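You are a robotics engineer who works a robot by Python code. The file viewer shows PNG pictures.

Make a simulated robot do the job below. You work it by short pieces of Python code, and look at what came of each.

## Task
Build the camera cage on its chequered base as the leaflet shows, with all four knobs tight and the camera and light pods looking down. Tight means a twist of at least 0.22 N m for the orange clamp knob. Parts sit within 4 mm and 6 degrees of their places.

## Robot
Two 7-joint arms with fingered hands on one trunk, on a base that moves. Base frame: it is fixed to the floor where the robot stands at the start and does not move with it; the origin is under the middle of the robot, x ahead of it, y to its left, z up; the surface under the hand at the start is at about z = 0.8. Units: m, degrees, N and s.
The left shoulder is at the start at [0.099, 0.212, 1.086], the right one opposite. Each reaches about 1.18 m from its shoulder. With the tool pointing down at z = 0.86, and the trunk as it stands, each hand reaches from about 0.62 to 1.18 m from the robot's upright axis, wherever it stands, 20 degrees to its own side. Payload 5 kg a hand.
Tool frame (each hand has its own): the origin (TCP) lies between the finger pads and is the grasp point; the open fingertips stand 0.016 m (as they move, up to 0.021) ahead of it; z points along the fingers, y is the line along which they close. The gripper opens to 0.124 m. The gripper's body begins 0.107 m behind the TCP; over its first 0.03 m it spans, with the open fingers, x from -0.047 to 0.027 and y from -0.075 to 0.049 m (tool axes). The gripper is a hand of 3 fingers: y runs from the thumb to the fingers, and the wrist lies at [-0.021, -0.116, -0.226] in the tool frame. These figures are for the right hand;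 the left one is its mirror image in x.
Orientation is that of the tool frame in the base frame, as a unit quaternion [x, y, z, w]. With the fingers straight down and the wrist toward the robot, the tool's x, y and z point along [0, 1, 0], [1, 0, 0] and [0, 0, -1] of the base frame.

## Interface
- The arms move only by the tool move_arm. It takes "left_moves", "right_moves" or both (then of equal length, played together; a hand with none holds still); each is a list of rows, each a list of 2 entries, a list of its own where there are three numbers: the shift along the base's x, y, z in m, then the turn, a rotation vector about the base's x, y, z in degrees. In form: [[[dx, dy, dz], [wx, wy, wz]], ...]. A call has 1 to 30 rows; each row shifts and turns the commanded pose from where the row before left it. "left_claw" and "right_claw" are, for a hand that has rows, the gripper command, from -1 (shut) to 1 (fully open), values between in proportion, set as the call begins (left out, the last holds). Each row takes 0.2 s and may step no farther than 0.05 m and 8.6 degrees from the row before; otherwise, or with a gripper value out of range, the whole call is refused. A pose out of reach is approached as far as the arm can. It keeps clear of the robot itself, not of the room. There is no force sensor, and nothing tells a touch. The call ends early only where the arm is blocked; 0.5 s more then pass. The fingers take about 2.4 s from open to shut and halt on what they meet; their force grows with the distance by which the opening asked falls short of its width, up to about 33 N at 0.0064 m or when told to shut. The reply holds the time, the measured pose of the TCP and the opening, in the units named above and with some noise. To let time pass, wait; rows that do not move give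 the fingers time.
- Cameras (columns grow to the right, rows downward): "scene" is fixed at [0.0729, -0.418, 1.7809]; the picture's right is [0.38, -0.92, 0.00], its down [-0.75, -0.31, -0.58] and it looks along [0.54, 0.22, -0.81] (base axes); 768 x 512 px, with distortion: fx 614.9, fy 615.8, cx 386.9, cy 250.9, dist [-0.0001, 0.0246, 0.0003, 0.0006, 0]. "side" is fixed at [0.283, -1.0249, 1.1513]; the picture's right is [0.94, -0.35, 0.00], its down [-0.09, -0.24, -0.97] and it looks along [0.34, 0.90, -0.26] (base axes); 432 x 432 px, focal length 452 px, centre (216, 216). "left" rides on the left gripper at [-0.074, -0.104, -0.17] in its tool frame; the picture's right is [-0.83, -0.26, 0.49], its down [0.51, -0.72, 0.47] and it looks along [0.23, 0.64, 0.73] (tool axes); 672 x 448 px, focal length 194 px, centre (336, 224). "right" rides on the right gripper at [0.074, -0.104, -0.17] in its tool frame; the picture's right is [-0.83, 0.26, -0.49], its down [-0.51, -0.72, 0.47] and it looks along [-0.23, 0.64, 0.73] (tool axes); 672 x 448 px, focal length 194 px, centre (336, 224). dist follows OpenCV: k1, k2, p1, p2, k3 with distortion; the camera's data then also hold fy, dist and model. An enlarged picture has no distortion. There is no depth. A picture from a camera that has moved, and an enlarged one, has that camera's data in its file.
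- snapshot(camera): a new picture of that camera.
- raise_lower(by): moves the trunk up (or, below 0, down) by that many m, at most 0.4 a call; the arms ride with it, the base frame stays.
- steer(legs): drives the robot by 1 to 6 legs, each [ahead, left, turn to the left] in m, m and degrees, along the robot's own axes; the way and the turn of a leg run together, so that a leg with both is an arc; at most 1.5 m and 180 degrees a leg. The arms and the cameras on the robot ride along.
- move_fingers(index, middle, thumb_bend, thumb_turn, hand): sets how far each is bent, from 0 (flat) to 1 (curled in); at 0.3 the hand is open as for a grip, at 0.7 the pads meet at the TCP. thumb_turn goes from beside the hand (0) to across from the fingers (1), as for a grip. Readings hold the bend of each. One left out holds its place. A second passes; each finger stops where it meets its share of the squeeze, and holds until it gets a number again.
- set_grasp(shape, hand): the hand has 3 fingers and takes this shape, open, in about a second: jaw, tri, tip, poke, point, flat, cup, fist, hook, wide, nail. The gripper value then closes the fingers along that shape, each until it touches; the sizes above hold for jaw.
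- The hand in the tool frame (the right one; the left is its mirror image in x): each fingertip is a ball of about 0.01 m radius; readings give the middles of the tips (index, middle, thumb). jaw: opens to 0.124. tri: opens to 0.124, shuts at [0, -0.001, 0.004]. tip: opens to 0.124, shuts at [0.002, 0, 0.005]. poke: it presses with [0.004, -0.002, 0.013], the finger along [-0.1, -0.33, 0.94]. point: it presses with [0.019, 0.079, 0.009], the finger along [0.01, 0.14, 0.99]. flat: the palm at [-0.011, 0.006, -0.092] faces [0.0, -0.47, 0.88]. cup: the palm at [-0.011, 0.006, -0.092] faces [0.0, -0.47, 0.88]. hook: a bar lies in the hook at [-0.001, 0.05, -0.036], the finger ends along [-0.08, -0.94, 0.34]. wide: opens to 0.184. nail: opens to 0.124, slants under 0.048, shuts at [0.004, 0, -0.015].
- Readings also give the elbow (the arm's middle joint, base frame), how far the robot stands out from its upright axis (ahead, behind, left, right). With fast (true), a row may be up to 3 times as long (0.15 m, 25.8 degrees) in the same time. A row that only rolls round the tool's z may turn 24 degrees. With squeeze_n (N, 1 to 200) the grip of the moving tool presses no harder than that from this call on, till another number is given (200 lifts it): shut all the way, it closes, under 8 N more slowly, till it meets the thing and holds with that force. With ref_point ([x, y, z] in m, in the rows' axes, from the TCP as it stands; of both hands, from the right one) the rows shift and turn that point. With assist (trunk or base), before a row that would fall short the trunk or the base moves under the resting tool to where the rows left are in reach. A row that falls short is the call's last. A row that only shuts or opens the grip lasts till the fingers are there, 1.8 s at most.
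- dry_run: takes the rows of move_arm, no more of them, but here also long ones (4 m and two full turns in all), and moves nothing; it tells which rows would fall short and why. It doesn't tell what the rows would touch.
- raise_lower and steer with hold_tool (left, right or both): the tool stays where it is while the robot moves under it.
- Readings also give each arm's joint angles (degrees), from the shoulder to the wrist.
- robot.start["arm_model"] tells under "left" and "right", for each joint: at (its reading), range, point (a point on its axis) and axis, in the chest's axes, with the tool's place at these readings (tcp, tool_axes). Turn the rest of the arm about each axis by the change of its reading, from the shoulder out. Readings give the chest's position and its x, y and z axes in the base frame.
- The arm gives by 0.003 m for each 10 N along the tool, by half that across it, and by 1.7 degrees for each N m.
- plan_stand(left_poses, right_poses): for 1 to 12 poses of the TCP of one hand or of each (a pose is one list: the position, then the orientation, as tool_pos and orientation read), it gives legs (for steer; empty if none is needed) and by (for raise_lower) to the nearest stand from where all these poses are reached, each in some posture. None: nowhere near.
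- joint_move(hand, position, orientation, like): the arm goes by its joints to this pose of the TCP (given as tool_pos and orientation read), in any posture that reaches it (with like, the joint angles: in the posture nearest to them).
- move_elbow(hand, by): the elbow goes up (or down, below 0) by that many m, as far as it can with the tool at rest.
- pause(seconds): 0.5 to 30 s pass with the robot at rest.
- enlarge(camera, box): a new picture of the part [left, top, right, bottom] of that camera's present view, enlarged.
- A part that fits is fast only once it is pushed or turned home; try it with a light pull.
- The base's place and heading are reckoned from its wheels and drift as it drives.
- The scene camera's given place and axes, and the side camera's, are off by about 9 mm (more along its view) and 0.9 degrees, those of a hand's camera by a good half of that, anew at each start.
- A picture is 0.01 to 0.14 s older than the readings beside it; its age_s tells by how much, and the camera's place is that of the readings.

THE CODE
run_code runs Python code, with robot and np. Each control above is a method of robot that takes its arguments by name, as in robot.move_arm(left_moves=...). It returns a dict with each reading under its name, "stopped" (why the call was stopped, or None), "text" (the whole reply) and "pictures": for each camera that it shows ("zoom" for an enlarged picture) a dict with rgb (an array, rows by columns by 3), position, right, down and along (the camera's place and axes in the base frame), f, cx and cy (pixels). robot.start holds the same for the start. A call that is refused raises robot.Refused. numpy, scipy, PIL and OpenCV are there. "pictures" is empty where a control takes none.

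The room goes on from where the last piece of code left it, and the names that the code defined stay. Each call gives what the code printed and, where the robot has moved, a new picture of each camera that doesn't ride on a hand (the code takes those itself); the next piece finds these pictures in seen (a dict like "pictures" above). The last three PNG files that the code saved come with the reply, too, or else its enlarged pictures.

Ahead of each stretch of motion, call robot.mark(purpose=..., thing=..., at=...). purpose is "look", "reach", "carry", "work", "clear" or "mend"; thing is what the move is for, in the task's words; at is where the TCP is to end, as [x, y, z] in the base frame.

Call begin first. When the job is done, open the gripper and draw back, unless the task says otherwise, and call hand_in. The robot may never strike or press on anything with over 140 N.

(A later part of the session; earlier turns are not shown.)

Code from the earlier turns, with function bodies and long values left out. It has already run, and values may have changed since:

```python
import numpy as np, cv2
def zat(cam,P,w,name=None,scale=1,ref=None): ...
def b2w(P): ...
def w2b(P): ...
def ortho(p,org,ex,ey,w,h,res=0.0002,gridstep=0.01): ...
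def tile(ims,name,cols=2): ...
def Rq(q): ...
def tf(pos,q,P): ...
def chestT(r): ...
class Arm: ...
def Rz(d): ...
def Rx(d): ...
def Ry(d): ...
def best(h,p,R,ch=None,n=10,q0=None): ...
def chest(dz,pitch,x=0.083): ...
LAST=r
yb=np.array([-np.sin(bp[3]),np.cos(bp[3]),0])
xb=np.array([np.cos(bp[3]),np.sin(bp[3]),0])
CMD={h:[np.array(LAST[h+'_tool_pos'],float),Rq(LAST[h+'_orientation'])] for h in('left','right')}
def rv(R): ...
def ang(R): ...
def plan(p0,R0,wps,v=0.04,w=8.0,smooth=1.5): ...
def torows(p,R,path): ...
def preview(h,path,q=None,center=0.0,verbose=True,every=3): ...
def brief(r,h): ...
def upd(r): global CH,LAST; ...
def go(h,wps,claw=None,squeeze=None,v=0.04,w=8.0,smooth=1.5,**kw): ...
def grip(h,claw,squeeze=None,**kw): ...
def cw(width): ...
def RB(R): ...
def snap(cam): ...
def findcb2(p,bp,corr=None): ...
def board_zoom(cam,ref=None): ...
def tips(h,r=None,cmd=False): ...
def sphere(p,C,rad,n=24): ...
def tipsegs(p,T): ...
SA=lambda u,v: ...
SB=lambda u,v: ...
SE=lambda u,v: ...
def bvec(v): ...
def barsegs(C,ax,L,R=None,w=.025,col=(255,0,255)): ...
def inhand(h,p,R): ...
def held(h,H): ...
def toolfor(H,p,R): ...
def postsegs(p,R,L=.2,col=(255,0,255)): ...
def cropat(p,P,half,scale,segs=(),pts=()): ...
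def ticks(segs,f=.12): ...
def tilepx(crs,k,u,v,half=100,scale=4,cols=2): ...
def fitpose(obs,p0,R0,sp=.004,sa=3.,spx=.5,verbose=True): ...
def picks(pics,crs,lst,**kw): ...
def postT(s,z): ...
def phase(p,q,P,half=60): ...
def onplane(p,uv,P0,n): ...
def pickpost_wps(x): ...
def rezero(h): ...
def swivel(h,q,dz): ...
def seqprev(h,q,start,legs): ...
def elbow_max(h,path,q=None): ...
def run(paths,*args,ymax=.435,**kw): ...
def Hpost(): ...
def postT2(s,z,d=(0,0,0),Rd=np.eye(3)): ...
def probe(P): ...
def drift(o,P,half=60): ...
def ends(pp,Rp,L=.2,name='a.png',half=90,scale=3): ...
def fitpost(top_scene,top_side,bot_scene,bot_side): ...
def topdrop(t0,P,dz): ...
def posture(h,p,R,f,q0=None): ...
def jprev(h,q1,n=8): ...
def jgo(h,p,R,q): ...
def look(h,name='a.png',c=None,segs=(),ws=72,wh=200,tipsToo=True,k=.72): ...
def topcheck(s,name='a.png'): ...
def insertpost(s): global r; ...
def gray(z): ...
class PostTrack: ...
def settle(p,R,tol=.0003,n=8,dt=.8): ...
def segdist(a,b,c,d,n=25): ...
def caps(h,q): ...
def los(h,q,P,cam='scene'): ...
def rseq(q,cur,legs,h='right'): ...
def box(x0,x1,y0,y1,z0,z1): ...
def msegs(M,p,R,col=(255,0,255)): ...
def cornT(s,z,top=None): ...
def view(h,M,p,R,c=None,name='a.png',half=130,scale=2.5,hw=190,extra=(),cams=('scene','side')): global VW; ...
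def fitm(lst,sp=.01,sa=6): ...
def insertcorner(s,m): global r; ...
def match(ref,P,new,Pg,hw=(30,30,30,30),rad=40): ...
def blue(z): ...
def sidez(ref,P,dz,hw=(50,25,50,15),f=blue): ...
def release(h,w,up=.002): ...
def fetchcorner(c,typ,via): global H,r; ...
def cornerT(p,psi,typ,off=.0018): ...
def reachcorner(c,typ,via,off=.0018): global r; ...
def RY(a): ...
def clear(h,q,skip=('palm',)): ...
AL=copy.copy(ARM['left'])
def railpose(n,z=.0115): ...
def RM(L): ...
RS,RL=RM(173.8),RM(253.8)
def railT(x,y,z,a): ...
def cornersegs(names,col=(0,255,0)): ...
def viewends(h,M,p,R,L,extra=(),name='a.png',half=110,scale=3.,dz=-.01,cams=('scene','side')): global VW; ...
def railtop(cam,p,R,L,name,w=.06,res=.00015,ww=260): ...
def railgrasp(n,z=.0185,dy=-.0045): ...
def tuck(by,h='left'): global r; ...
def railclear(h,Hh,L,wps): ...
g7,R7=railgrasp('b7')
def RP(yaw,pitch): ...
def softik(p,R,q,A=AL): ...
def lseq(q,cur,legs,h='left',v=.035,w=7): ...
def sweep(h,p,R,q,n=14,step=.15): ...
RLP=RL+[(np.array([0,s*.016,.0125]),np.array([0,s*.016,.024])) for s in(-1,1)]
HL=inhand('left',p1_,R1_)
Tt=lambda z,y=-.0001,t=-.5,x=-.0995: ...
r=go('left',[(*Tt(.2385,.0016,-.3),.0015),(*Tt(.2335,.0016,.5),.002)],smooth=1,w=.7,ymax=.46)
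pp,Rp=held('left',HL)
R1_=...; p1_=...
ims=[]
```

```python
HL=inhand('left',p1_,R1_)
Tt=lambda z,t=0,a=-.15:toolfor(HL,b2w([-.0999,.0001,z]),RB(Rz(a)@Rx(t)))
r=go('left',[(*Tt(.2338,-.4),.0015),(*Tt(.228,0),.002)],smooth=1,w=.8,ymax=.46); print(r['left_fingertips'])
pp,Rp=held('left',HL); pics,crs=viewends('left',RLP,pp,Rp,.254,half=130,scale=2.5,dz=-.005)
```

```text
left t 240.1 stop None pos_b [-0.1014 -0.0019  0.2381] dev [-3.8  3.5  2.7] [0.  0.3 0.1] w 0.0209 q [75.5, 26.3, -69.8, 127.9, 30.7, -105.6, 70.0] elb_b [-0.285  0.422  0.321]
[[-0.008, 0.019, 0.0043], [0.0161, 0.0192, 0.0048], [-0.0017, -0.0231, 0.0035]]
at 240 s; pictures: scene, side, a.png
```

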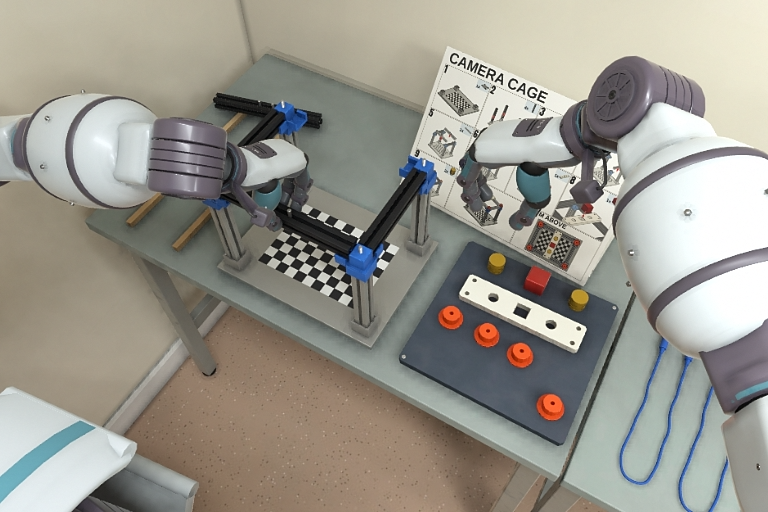

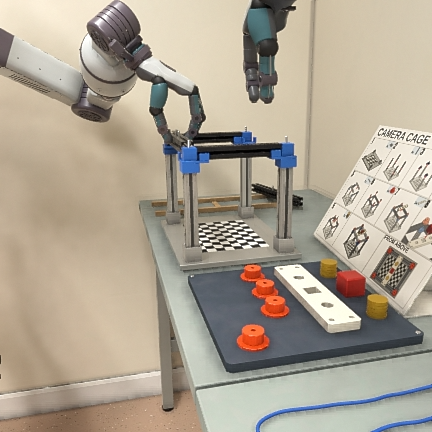

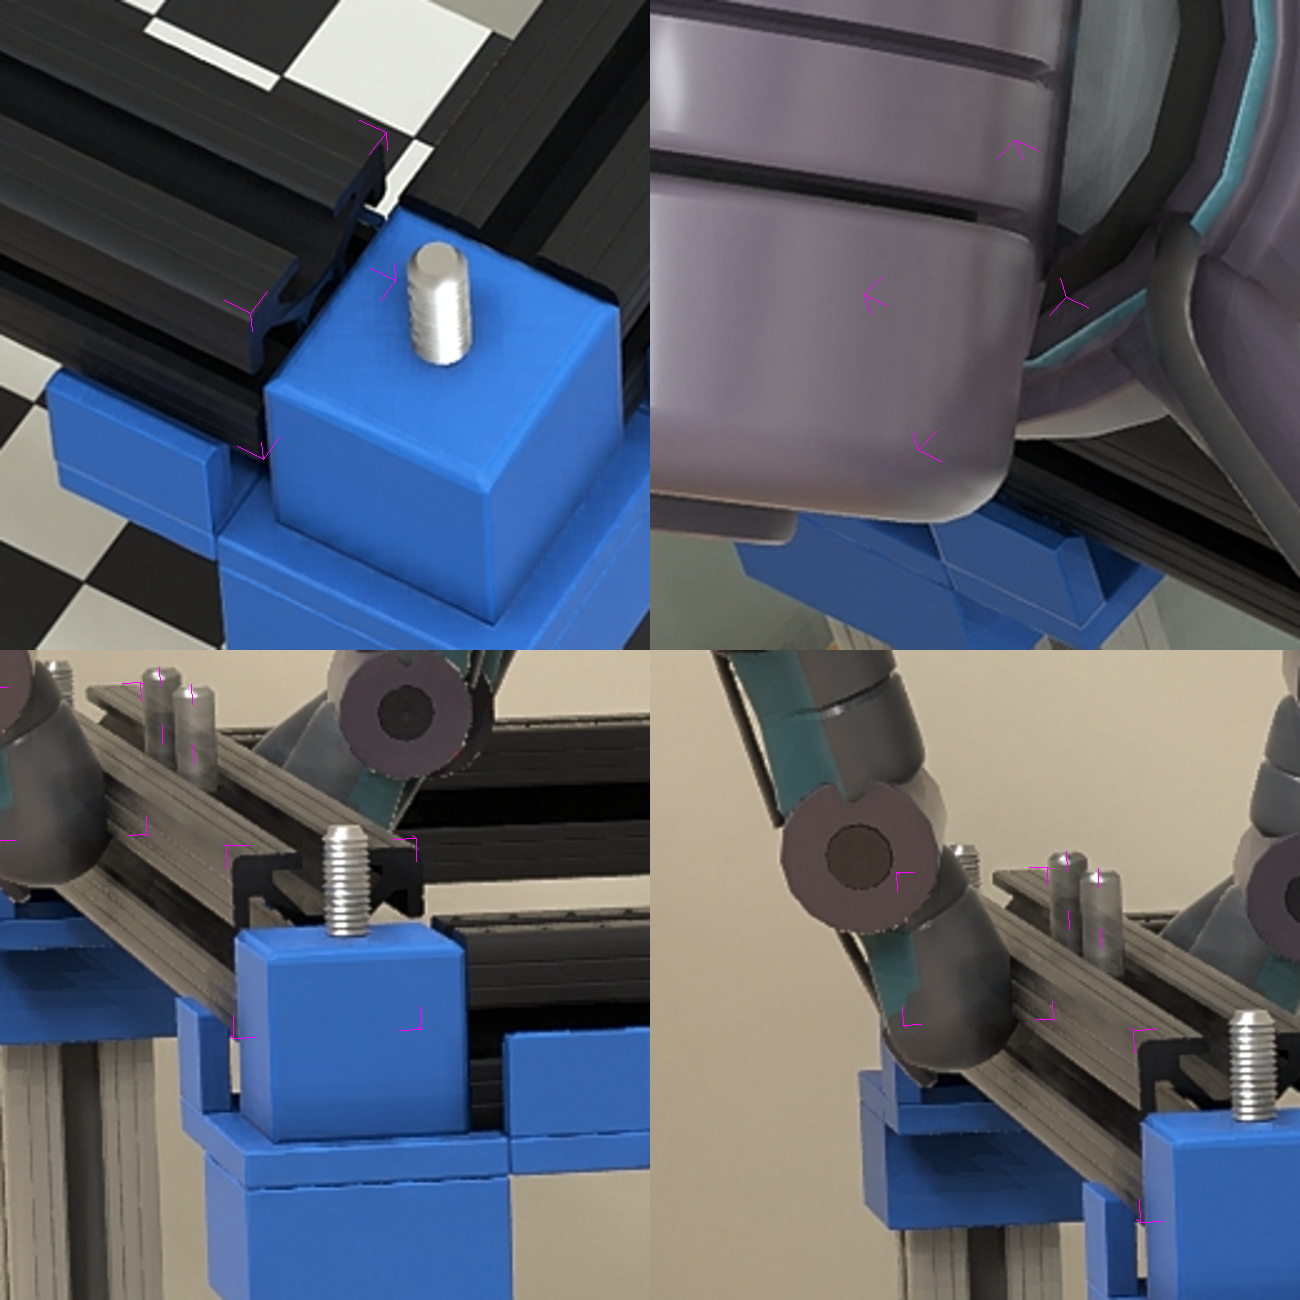

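```python
r=go('left',[(*Tt(.2148,0),.004)],smooth=1,w=.8,ymax=.46); print(r['left_fingertips'])
pp,Rp=b2w([-.0999,0,.2177]),RB(np.eye(3)); pics,crs=viewends('left',RLP,pp,Rp,.254,half=130,scale=2.5,dz=.005,cams=('side','left'))
```

```text
left t 241.4 stop None pos_b [-0.102  -0.0011  0.2294] dev [-4.3  4.3  7.2] [-0.1  0.3  0.1] w 0.0209 q [74.6, 26.6, -70.4, 127.7, 29.5, -104.8, 70.1] elb_b [-0.288  0.42   0.313]
[[-0.008, 0.019, 0.0043], [0.0161, 0.0192, 0.0048], [-0.0002, -0.0215, 0.0026]]
at 241 s; pictures: scene, side, a.png
```

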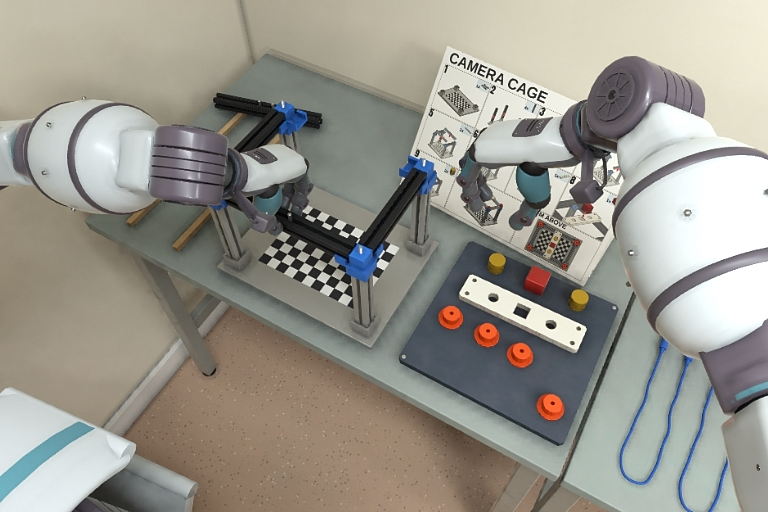

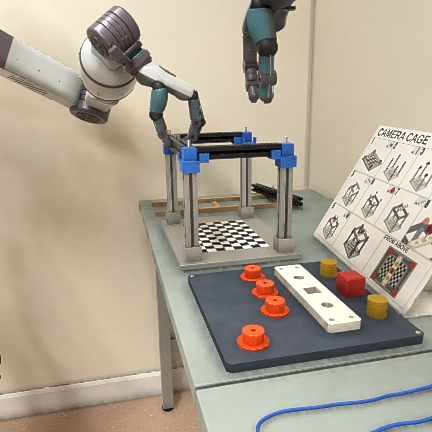

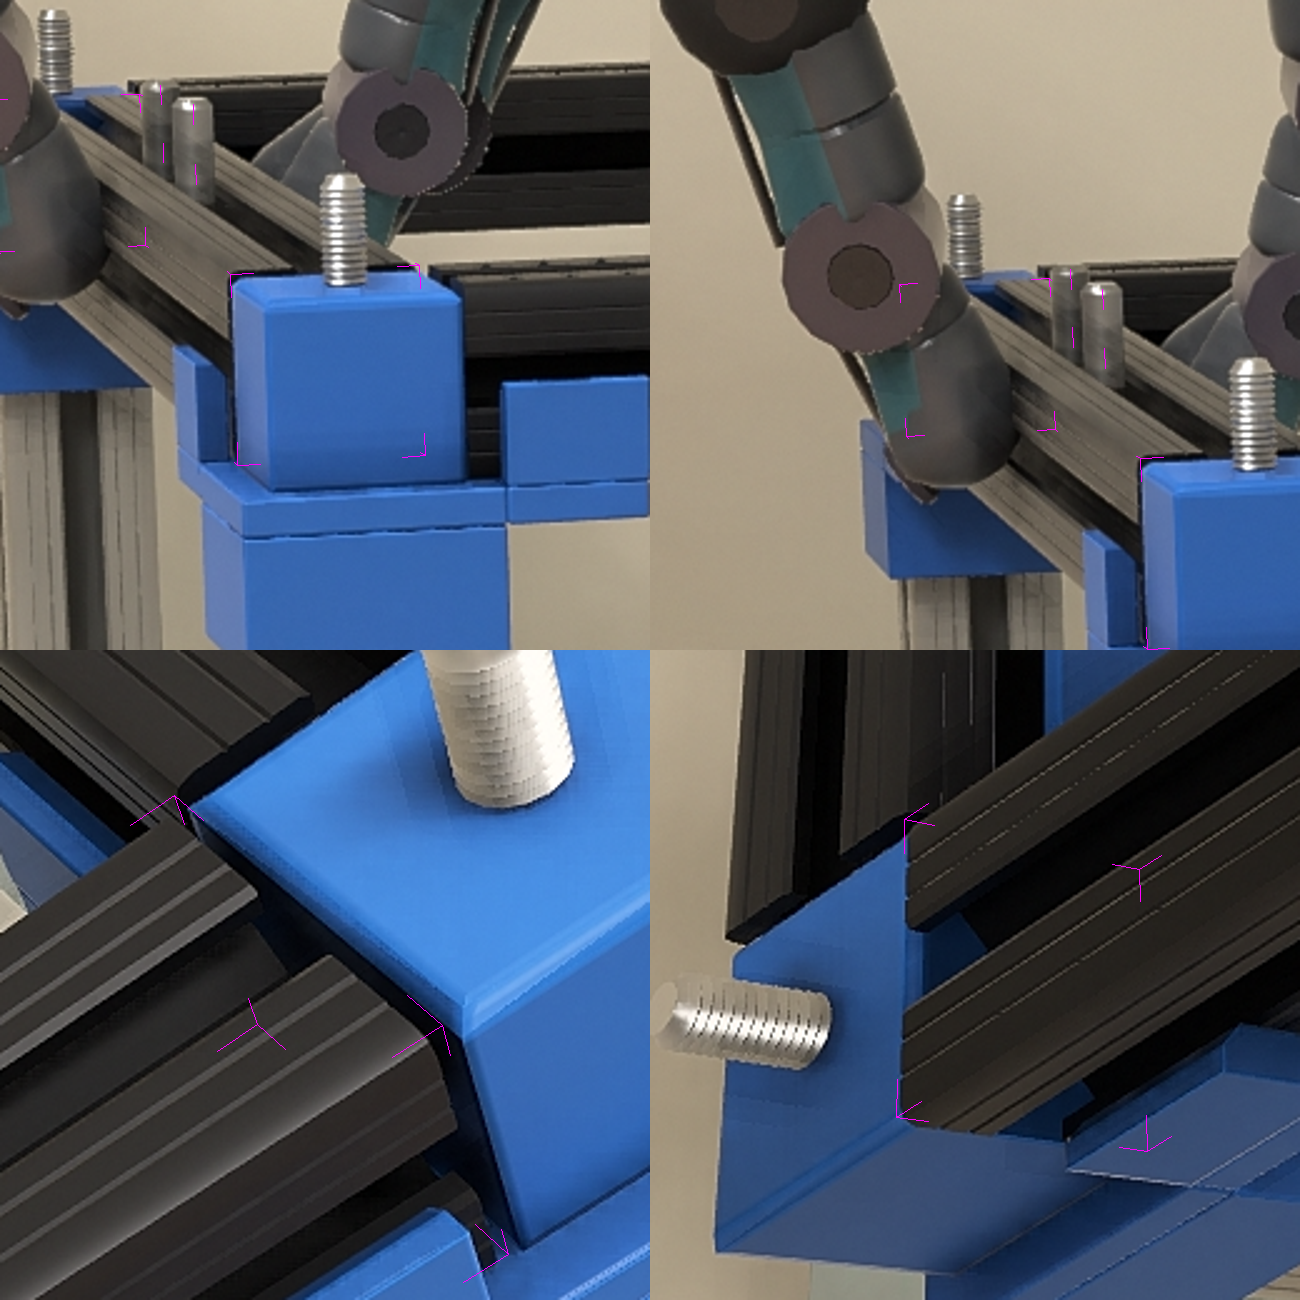

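```python
AL.lo[5]=np.radians(-95)
p0,R0=CMD['left']
z=zat('scene',b2w([.25,.33,.024]),200); ortho(z,b2w([.25,.33,.024]),-yb,xb,.30,.12,res=.00025).save('b.png')
w1=[(p0+[0,0,.005],R0,.003,2),(p0+[0,0,.05],R0,.02),(b2w([.15,.04,.28]),RP(0,12))]
w2=[(b2w([.24,.29,.27]),RP(10,12)),(g7+[0,0,.15],RP(13.9,4)),(g7+[0,0,.03],R7),(g7,R7,.012)]
w3=[(g7+[0,0,.02],R7,.012),(g7+[0,0,.17],RP(12,5)),(b2w([.24,.31,.283]),RP(6,12)),(b2w([.15,.0,.283]),RP(0,8))]
for dz,dz2 in((-.07,.08),(-.09,.1),(-.11,.1)):
    print(dz); q=lseq(np.radians(LAST['left_joint angles']),CMD['left'],[('1',w1),('elbow',dz),('b7',w2),('3',w3),('elbow',dz2),('F',[(b2w([.1,0,.27]),RY(0)),(b2w([.1,0,.222]),RY(0))])])
```

```text
-0.07
   1 j6 -101 err 0.000 ymax 0.455 clear 0.107 wrist [ 97  28 -86  98  38 -71  70] elb [-0.24  0.44  0.47] wr [-0.01  0.06  0.48] los cam 0.011
   elbow -0.07 [ 87  26 -72  98  32 -77  62] elb [-0.25  0.43  0.4 ] clear 0.124 bulge
   b7 j6 -76 err 0.000 ymax 0.504 clear 0.076 cam [ 78  27 -72  55  42 -50  44] elb [-0.28  0.43  0.34] wr [0.14 0.32 0.24] los cam 0.039
   3 j6 -79 err 0.000 ymax 0.515 clear 0.075 cam [ 89  21 -73  94  36 -80  62] elb [-0.23  0.39  0.41] wr [0.   0.02 0.49] los cam 0.015
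   elbow 0.08 [100  23 -88  94  43 -72  71] elb [-0.22  0.4   0.49] clear 0.148 wrist
   F j6 -76 err 0.000 ymax 0.411 clear 0.106 wrist [ 97  24 -89  97  47 -75  71] elb [-0.23  0.41  0.46] wr [-0.02  0.02  0.45] los cam 0.024
-0.09
   1 j6 -101 err 0.000 ymax 0.455 clear 0.107 wrist [ 97  28 -86  98  38 -71  70] elb [-0.24  0.44  0.47] wr [-0.01  0.06  0.48] los cam 0.011
   elbow -0.09 [ 84  25 -69  98  30 -78  59] elb [-0.25  0.42  0.38] clear 0.116 bulge
   b7 j6 -77 err 0.000 ymax 0.498 clear 0.076 cam [ 76  26 -68  55  40 -52  42] elb [-0.28  0.42  0.32] wr [0.14 0.32 0.24] los cam 0.039
   3 j6 -81 err 0.000 ymax 0.509 clear 0.075 cam [ 86  20 -69  94  34 -81  59] elb [-0.23  0.38  0.39] wr [0.   0.02 0.49] los cam 0.015
   elbow 0.1 [100  23 -88  94  43 -72  71] elb [-0.22  0.4   0.49] clear 0.148 wrist
   F j6 -76 err 0.000 ymax 0.411 clear 0.106 wrist [ 97  24 -89  97  47 -75  71] elb [-0.23  0.41  0.46] wr [-0.02  0.02  0.45] los cam 0.024
-0.11
   1 j6 -101 err 0.000 ymax 0.455 clear 0.107 wrist [ 97  28 -86  98  38 -71  70] elb [-0.24  0.44  0.47] wr [-0.01  0.06  0.48] los cam 0.011
   elbow -0.11 [ 81  24 -65  98  28 -80  57] elb [-0.26  0.41  0.36] clear 0.107 bulge
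   b7 j6 -79 err 0.000 ymax 0.491 clear 0.076 cam [ 74  26 -63  55  38 -53  40] elb [-0.29  0.42  0.31] wr [0.14 0.32 0.24] los cam 0.039
   3 j6 -82 err 0.000 ymax 0.502 clear 0.075 cam [ 83  19 -66  94  32 -83  57] elb [-0.24  0.37  0.37] wr [0.   0.02 0.49] los cam 0.015
   elbow 0.1 [ 97  23 -84  94  42 -74  68] elb [-0.22  0.4   0.47] clear 0.148 wrist
   F j6 -78 err 0.000 ymax 0.410 clear 0.106 wrist [ 94  24 -85  97  45 -77  69] elb [-0.23  0.41  0.44] wr [-0.02  0.02  0.45] los cam 0.024
at 241 s; pictures: b.png
```

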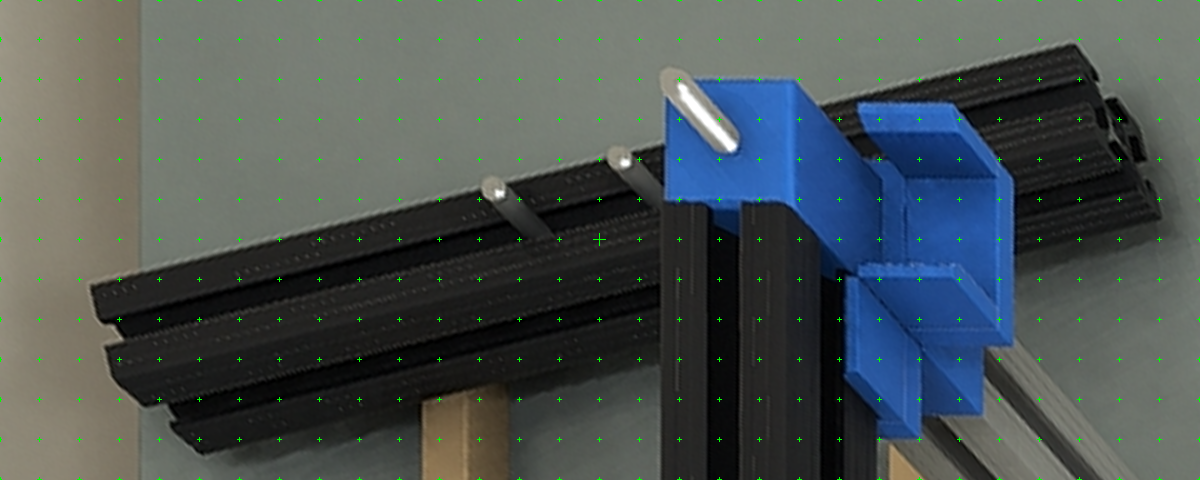

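```python
robot.mark(purpose='reach',thing='second long black rail',at=g7.tolist())
r=go('left',w1,claw=cw(.038),v=.035,w=7,ymax=.46)
ez=w2b(r['left_elbow'])[2]
for zt in(.27,.25,.23):
    print(zt); q=lseq(np.radians(LAST['left_joint angles']),CMD['left'],[('elbow',zt-ez),('b7',w2),('3',w3)])
```

```text
left t 245.5 stop None pos_b [0.1455 0.0429 0.2847] dev [-4.1  3.4  4.7] [0.3 0.1 0.2] w 0.0366 q [81.6, 24.7, -64.6, 99.3, 29.1, -80.4, 56.6] elb_b [-0.259  0.415  0.362]
0.27
   elbow -0.09248533726873132 [ 69  17 -47  99  19 -87  42] elb [-0.28  0.35  0.27] clear 0.061 bulge
   b7 j6 -85 err 0.000 ymax 0.437 clear 0.059 bulge [ 66  20 -42  55  25 -58  30] elb [-0.3   0.38  0.26] wr [0.14 0.32 0.24] los cam 0.039
   3 j6 -89 err 0.000 ymax 0.449 clear 0.053 bulge [ 71  12 -48  95  20 -89  43] elb [-0.26  0.32  0.28] wr [0.   0.02 0.49] los cam 0.015
0.25
   elbow -0.11248533726873133 [ 66  13 -42  99  15 -88  38] elb [-0.28  0.33  0.25] clear 0.046 bulge
   b7 j6 -86 err 0.000 ymax 0.416 clear 0.044 bulge [ 64  18 -35  55  21 -59  27] elb [-0.3   0.37  0.25] wr [0.14 0.32 0.24] los cam 0.039
   3 j6 -90 err 0.000 ymax 0.428 clear 0.041 bulge [ 68   9 -44  95  16 -91  39] elb [-0.26  0.29  0.26] wr [0.   0.02 0.49] los cam 0.015
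0.23
   elbow -0.13248533726873132 [ 63  10 -37  99  12 -89  33] elb [-0.29  0.3   0.23] clear 0.032 bulge
   b7 j6 -87 err 0.000 ymax 0.392 clear 0.029 bulge [ 63  16 -30  55  18 -60  24] elb [-0.3   0.35  0.24] wr [0.14 0.32 0.24] los cam 0.039
   3 j6 -90 err 0.000 ymax 0.405 clear 0.036 bulge [ 68   9 -44  95  16 -91  39] elb [-0.26  0.29  0.26] wr [0.   0.02 0.49] los cam 0.015
at 246 s; pictures: scene, side
```

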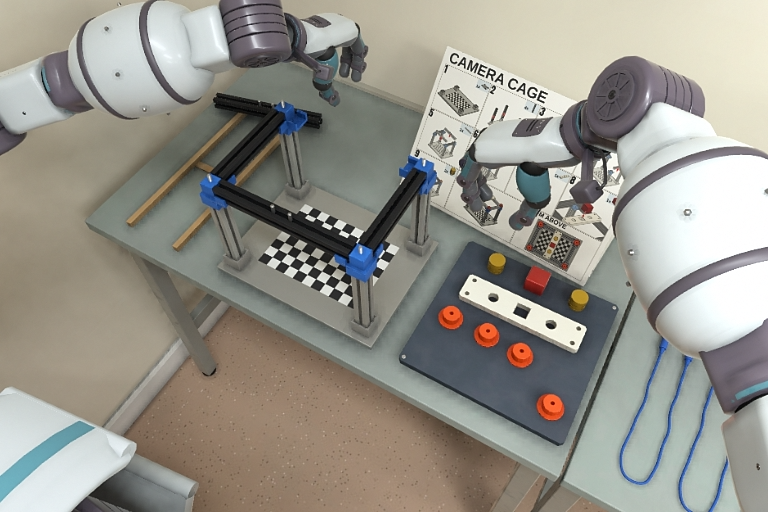

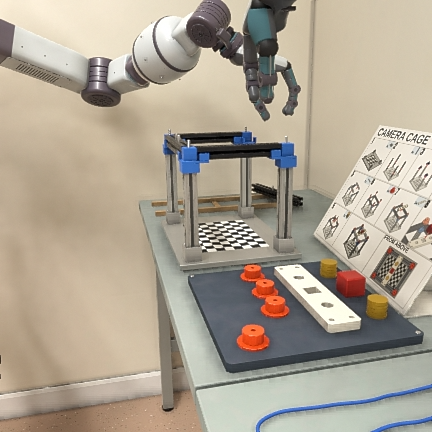

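```python
r=tuck(.25-ez)
q=lseq(np.radians(LAST['left_joint angles']),CMD['left'],[('b7',w2)])
g7,R7=railgrasp('b7',dy=-.003)
w2=[(b2w([.24,.29,.27]),RP(10,12)),(g7+[0,0,.15],RP(13.9,4)),(g7+[0,0,.03],R7),(g7,R7,.012)]
r=go('left',w2,v=.035,w=7)
a,b,e=look('left',segs=ticks(msegs(RL,*railpose('b7'))),wh=260)
```

```text
left t 246.9 stop None pos_b [0.146  0.043  0.2846] dev [-3.6  3.5  4.6] [0.2 0.  0.1] w 0.0366 q [66.8, 14.7, -43.6, 99.2, 16.4, -87.4, 39.6] elb_b [-0.281  0.337  0.258]
   b7 j6 -86 err 0.000 ymax 0.424 clear 0.049 bulge [ 65  19 -38  55  23 -59  28] elb [-0.3   0.37  0.25] wr [0.14 0.32 0.24] los cam 0.039
left t 251.2 stop None pos_b [0.2528 0.332  0.023 ] dev [-4.   4.3  4.5] [0.2 0.2 0.1] w 0.0366 q [64.6, 19.3, -36.9, 56.3, 22.9, -59.8, 27.4] elb_b [-0.303  0.376  0.253]
at 251 s; pictures: scene, side, a.png
```

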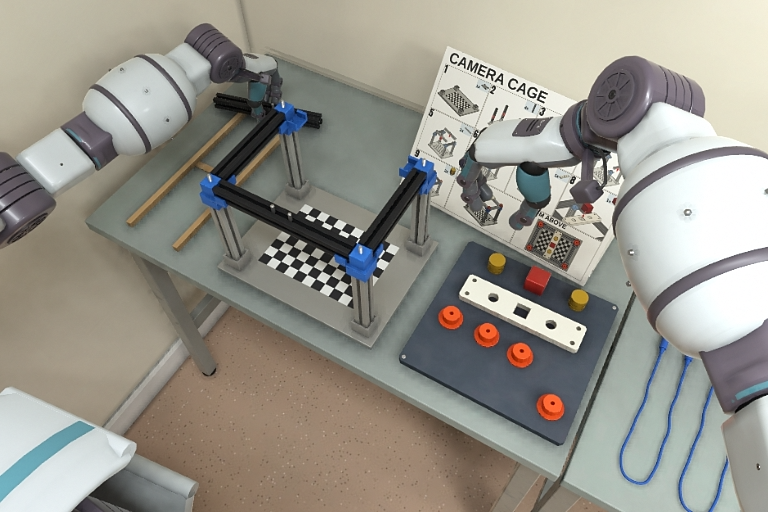

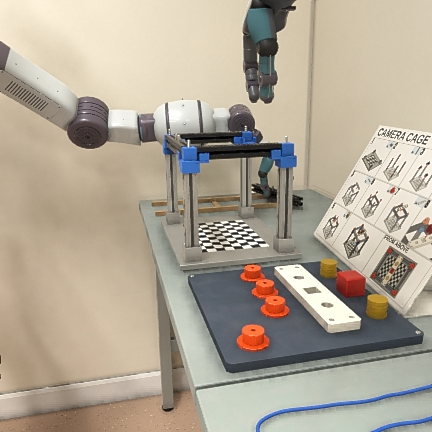

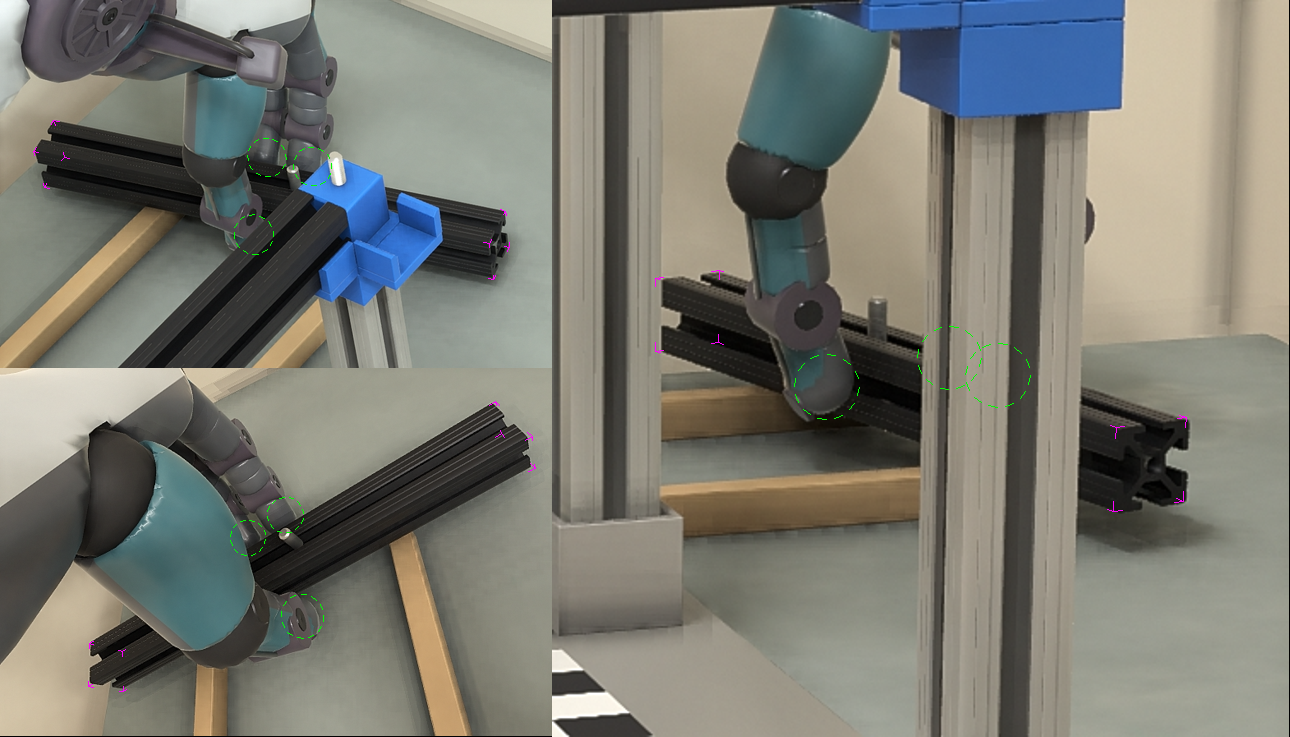

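```python
r=grip('left',-1,squeeze=8); ft=np.array(r['left_fingertips']); print(ft)
HL=inhand('left',*railpose('b7'))
pT,RT=railT(.1,0,.251,0)
w3=[(g7+[0,0,.02],R7,.012),(g7+[0,0,.17],RP(12,4)),(b2w([.24,.31,.283]),RP(6,8)),(pT+[0,0,.027],RT)]
q=lseq(np.radians(LAST['left_joint angles']),CMD['left'],[('3',w3),('elbow',.06),('F',[(pT,RT),railT(.1,0,.215,0)])])
print('rail to posts',railclear('left',HL,.254,w3))
assert ft[:2,1].min()>.018 and ft[2,1]<-.018
robot.mark(purpose='carry',thing='second long black rail into the far cradles',at=railT(.1,0,.2177,0)[0].tolist())
r=go('left',w3,v=.035,w=7,ymax=.445); print(r['left_fingertips'],clear('left',np.radians(r['left_joint angles'])))
ez=w2b(r['left_elbow'])[2]
if ez<.31: r=tuck(.335-ez)
r=go('left',[(pT,RT,.012)],smooth=1)
pp,Rp=held('left',HL); pics,crs=viewends('left',RLP,pp,Rp,.254,half=130,scale=2.5)
```

```text
left t 252.3 stop None pos_b [0.2531 0.3322 0.0226] dev [-3.7  4.4  4.1] [0.2 0.2 0.1] w 0.0244 q [64.6, 19.3, -36.9, 56.2, 22.8, -59.7, 27.4] elb_b [-0.303  0.376  0.253]
[[-0.009   0.0202  0.0049]
 [ 0.0159  0.0213  0.0037]
 [-0.0006 -0.0219  0.0026]]
   3 j6 -94 err 0.000 ymax 0.428 clear 0.076 bulge [ 77  16 -56  98  33 -95  51] elb [-0.24  0.35  0.33] wr [-0.02  0.02  0.51] los cam 0.034
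   elbow 0.06 [ 86  21 -67  98  41 -89  59] elb [-0.23  0.38  0.39] clear 0.125 bulge
   F j6 -88 err 0.000 ymax 0.386 clear 0.079 bulge [ 82  21 -69  97  37 -85  60] elb [-0.25  0.39  0.36] wr [-0.02  0.02  0.45] los cam 0.024
rail to posts 0.06701431019660961
left t 257.0 stop None pos_b [0.0946 0.0009 0.2912] dev [-4.8  4.5  6.2] [ 0.2 -0.   0.1] w 0.0235 q [71.8, 12.6, -47.7, 99.0, 26.2, -99.5, 44.8] elb_b [-0.253  0.32   0.287]
[[-0.009, 0.0202, 0.0049], [0.0159, 0.0213, 0.0037], [0.0006, -0.021, 0.0037]] (np.float64(0.0711727295019131), 'bulge')
left t 258.0 stop None pos_b [0.0949 0.0006 0.2908] dev [-4.6  4.2  5.8] [0.1 0.1 0.1] w 0.0235 q [77.3, 16.9, -55.4, 99.0, 32.9, -95.9, 51.2] elb_b [-0.247  0.356  0.33 ]
left t 259.1 stop None pos_b [0.096  0.0013 0.2618] dev [-3.4  4.7  3.8] [0.1 0.2 0.2] w 0.0235 q [75.8, 17.4, -56.8, 98.6, 31.8, -93.6, 51.8] elb_b [-0.252  0.36   0.318]
at 259 s; pictures: scene, side, a.png
```

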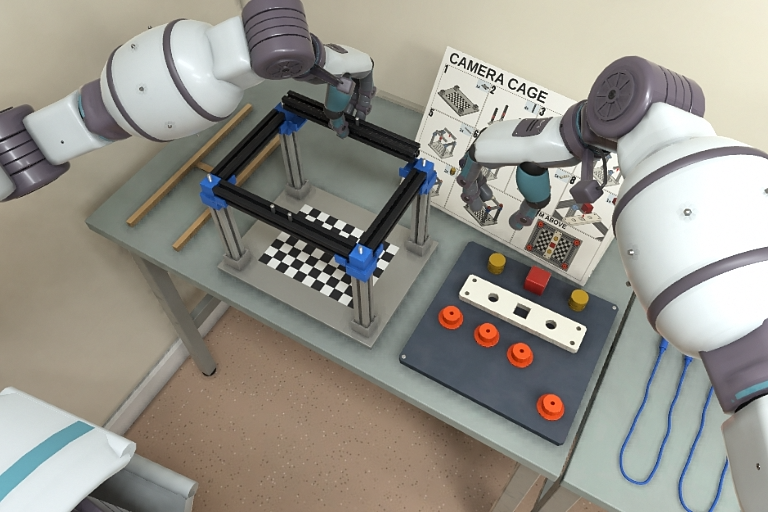

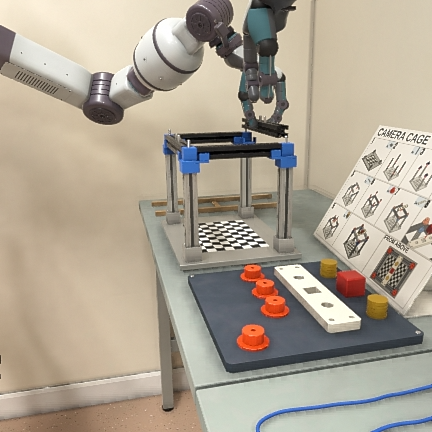

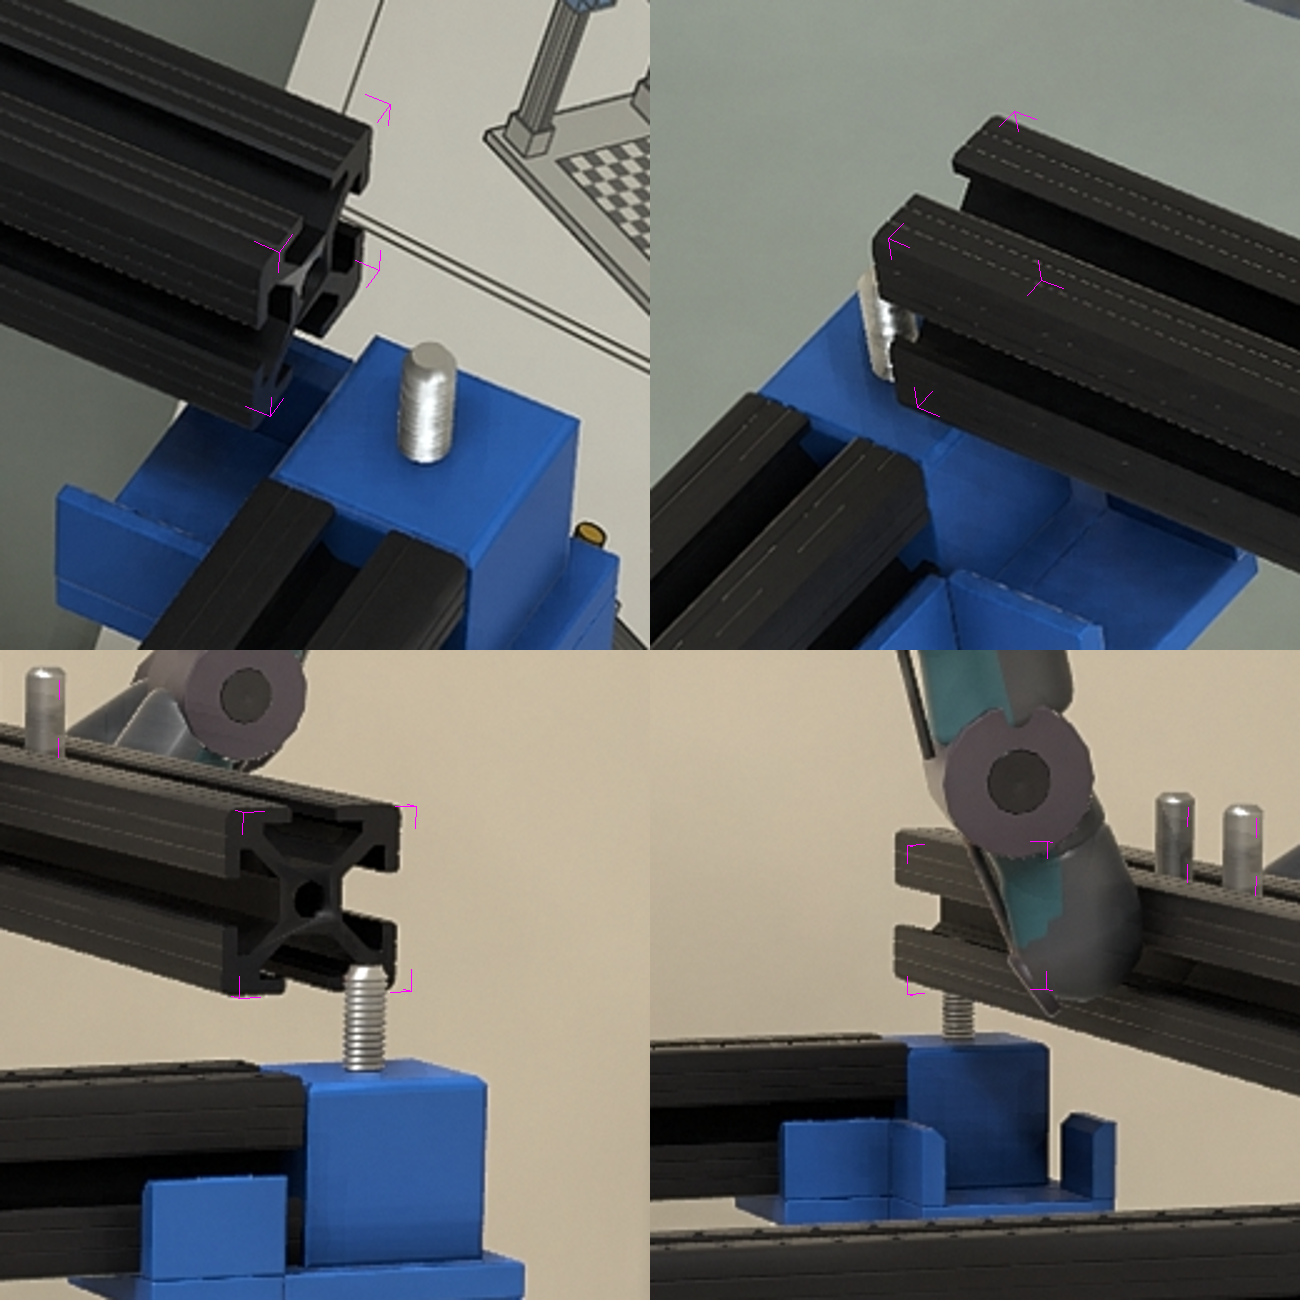

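```python
p1_,R1_=fitm([(0,(12.5,-126.9,12.5),374,124),(0,(-12.5,-126.9,12.5),260,268),(0,(-12.5,-126.9,-12.5),252,432),(0,(12.5,-126.9,-12.5),363,286),
 (1,(-12.5,126.9,12.5),870,239),(1,(12.5,126.9,12.5),998,113),(1,(-12.5,126.9,-12.5),899,406),
 (2,(-12.5,-126.9,12.5),226,809),(2,(12.5,-126.9,12.5),401,803),(2,(-12.5,-126.9,-12.5),222,996),(2,(12.5,-126.9,-12.5),396,990),(3,(-12.5,126.9,12.5),895,830),(3,(-12.5,126.9,-12.5),894,977)],sa=4)
HL=inhand('left',p1_,R1_)
r=go('left',[(*railT(.1001,.0001,.249,0),.003),(*railT(.1001,.0001,.2442,0),.003)],smooth=1,w=2)
pp,Rp=held('left',HL); pics,crs=viewends('left',RLP,pp,Rp,.254,half=130,scale=2.5,extra=cornersegs(['FL','FR']))
```

```text
shift_b mm [-2.86  0.3   1.18] rot_b [ 0.4   0.19 -0.09] res px [1.7 1.5 0.7 0.3 0.7 1.2 0.  1.8 2.5 2.  2.7 1.7 2.3]
at [0.0971 0.0003 0.2522]
left t 260.4 stop None pos_b [0.0999 0.0014 0.2543] dev [-2.4  4.9  4.2] [0.  0.2 0. ] w 0.0234 q [75.1, 17.4, -56.8, 98.2, 31.2, -92.5, 51.7] elb_b [-0.254  0.358  0.312]
at 260 s; pictures: scene, side, a.png
```

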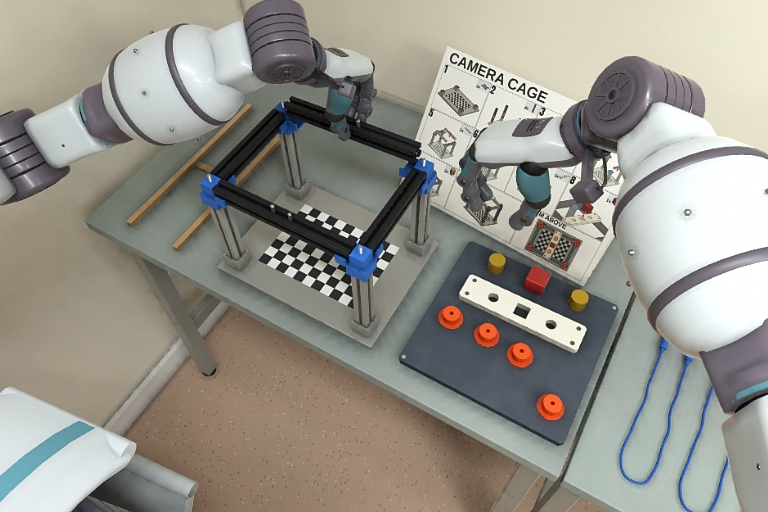

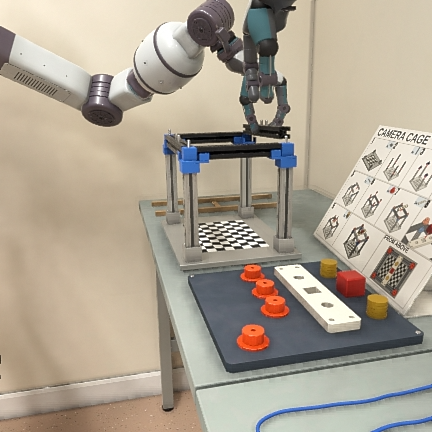

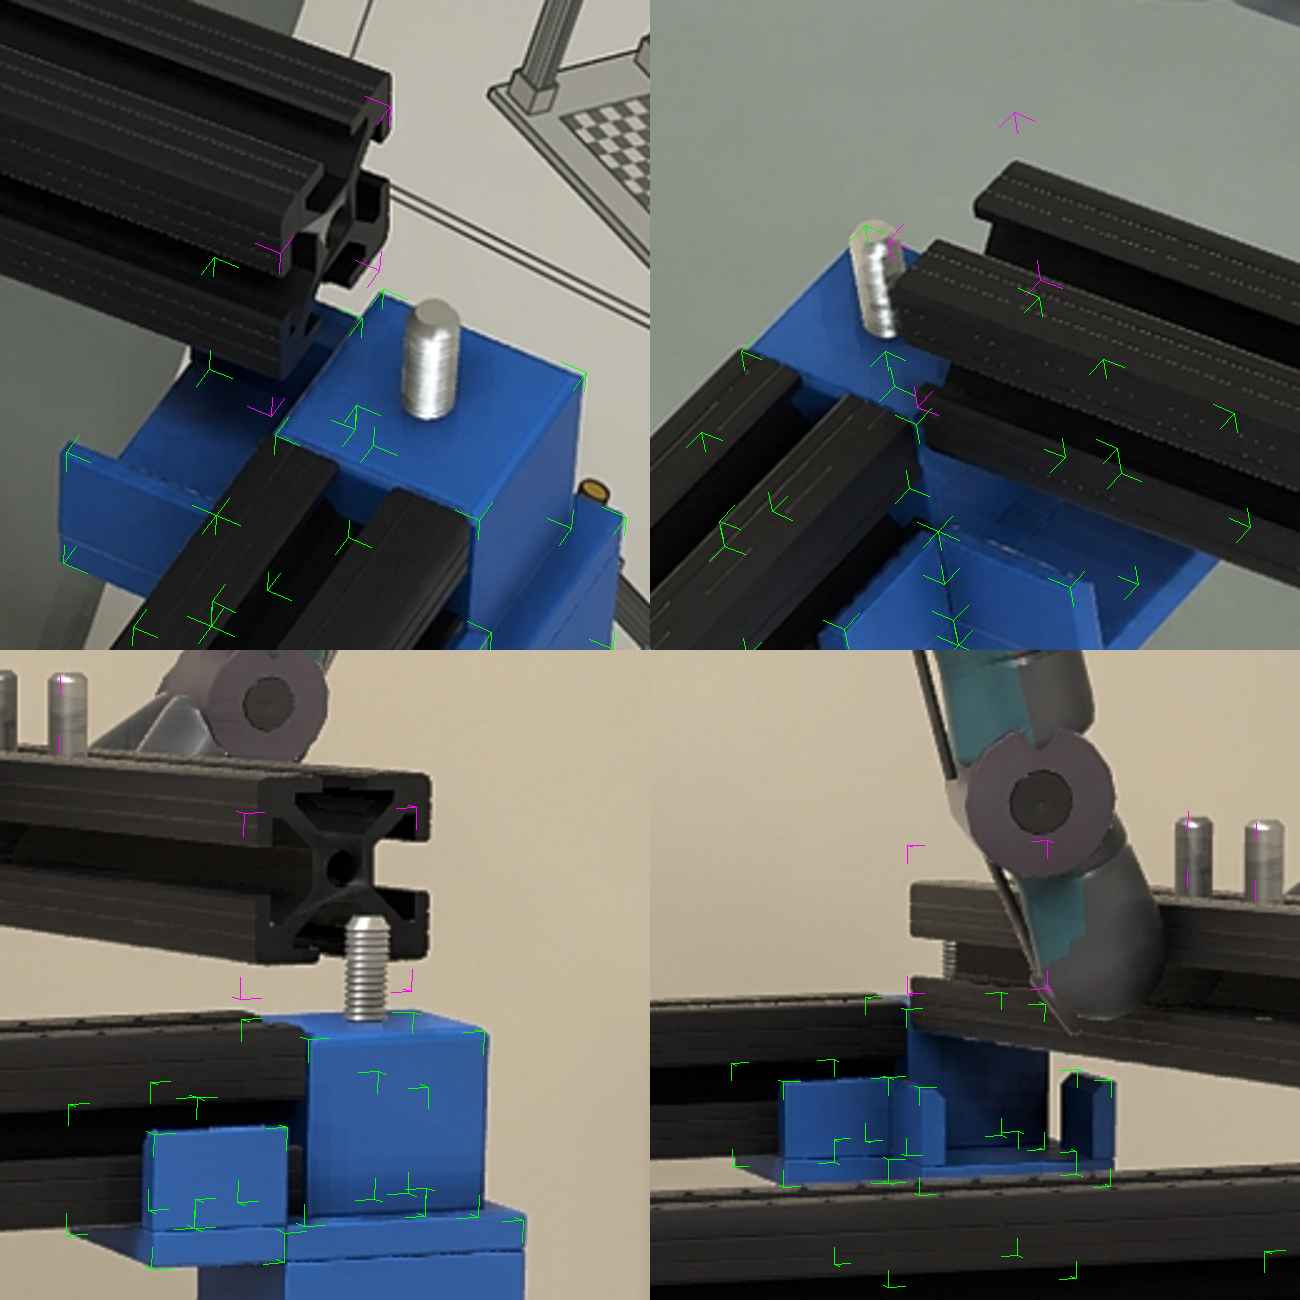

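```python
p1_,R1_=fitm([(0,(12.5,-126.9,12.5),392,72),(0,(-12.5,-126.9,12.5),282,214),(0,(-12.5,-126.9,-12.5),278,380),(0,(12.5,-126.9,-12.5),386,238),
 (1,(-12.5,126.9,12.5),891,285),(1,(12.5,126.9,12.5),1017,159),(1,(-12.5,126.9,-12.5),918,451),
 (2,(-12.5,-126.9,12.5),257,778),(2,(12.5,-126.9,12.5),432,772),(2,(-12.5,-126.9,-12.5),255,964),(2,(12.5,-126.9,-12.5),428,958),(3,(-12.5,126.9,12.5),911,882),(3,(-12.5,126.9,-12.5),909,1029)],sa=4)
print('ends bottom',w2b(p1_+R1_@[0,.1269,-.0125]),w2b(p1_+R1_@[0,-.1269,-.0125]))
pp,Rp=p1_,R1_; pics,crs=viewends('left',RLP,pp,Rp,.254,half=130,scale=2.5)
```

```text
shift_b mm [ 0.64  0.25 -1.06] rot_b [-2.46  1.16  0.37] res px [2.4 1.7 1.1 0.9 1.7 1.  3.1 0.8 2.5 1.9 2.8 1.6 1.4]
at [0.1007 0.0004 0.2431]
ends bottom [0.0996 0.1266 0.2252] [ 0.1014 -0.127   0.2361]
at 260 s; pictures: a.png
```

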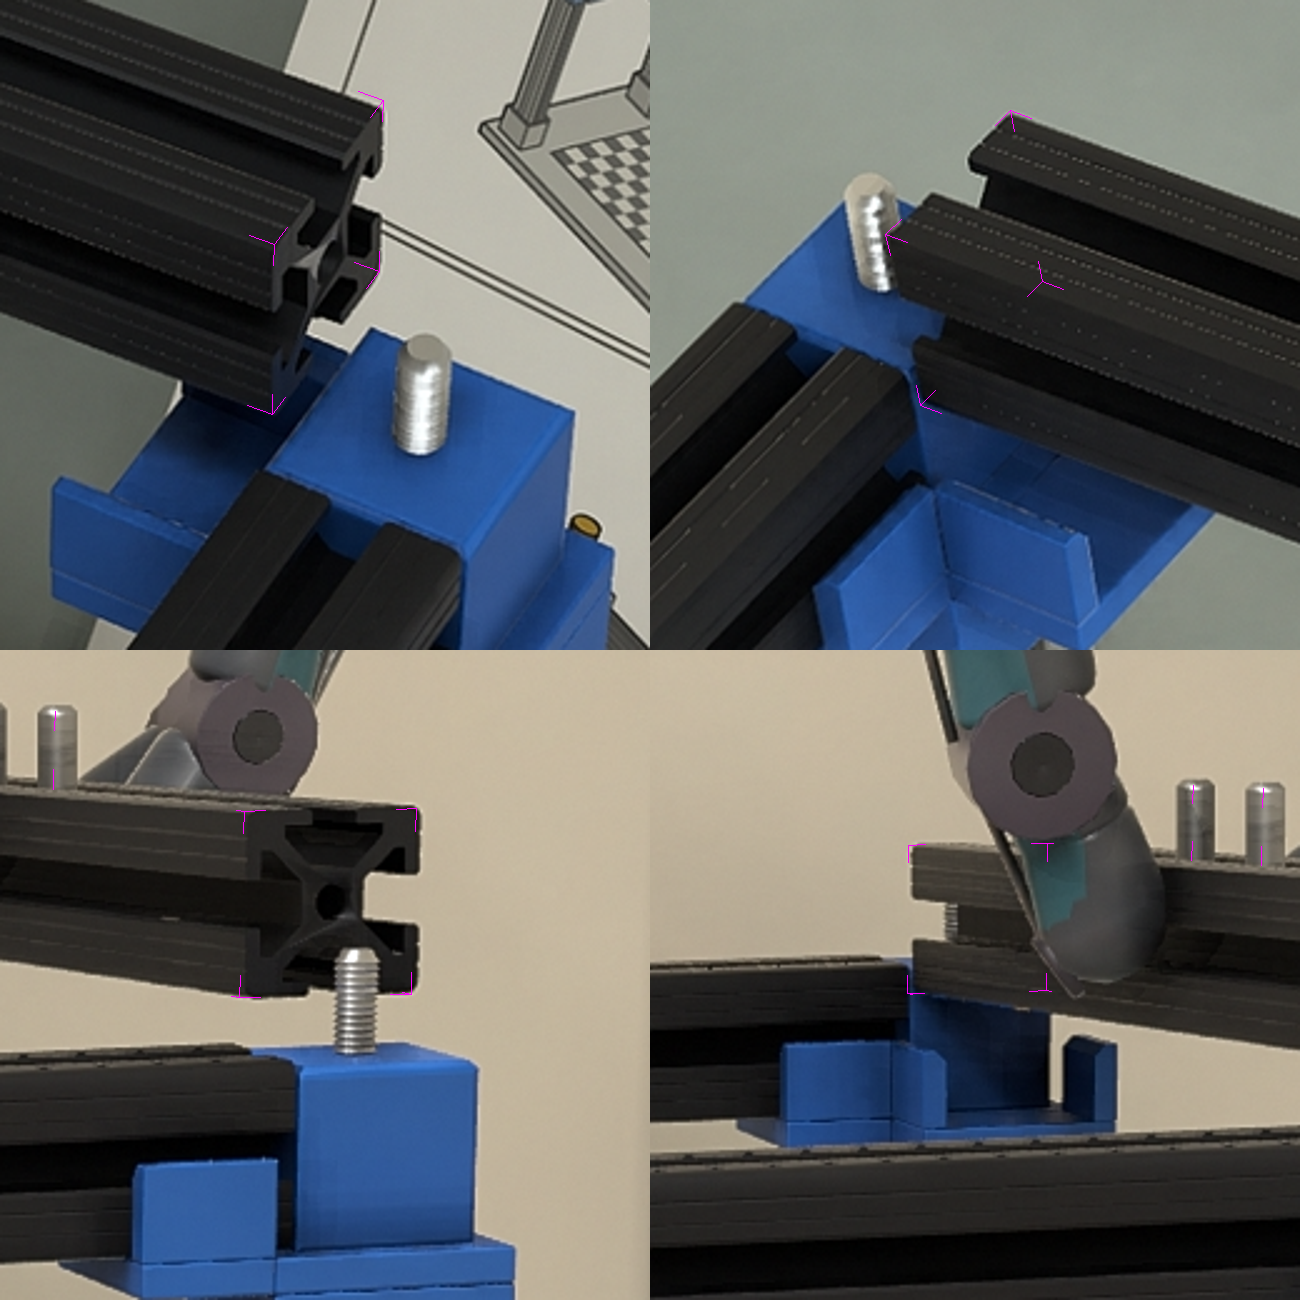

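```python
HL=inhand('left',p1_,R1_)
Tt=lambda z,t=0,a=0:toolfor(HL,b2w([.1002,.0004,z]),RB(Rz(a)@Rx(t)))
r=go('left',[(*Tt(.2385,-.6),.002),(*Tt(.2345,0),.002)],smooth=1,w=.9); print(r['left_fingertips'])
pp,Rp=held('left',HL); pics,crs=viewends('left',RLP,pp,Rp,.254,half=130,scale=2.5,dz=-.005)
```

```text
left t 261.9 stop None pos_b [ 0.096  -0.0001  0.2446] dev [-5.8  4.   3.3] [0.2 0.2 0.2] w 0.0234 q [75.1, 17.2, -58.6, 98.4, 29.1, -92.8, 51.5] elb_b [-0.256  0.356  0.311]
[[-0.0086, 0.0199, 0.0051], [0.0145, 0.0211, 0.0037], [0.0006, -0.021, 0.0037]]
at 262 s; pictures: scene, side, a.png
```

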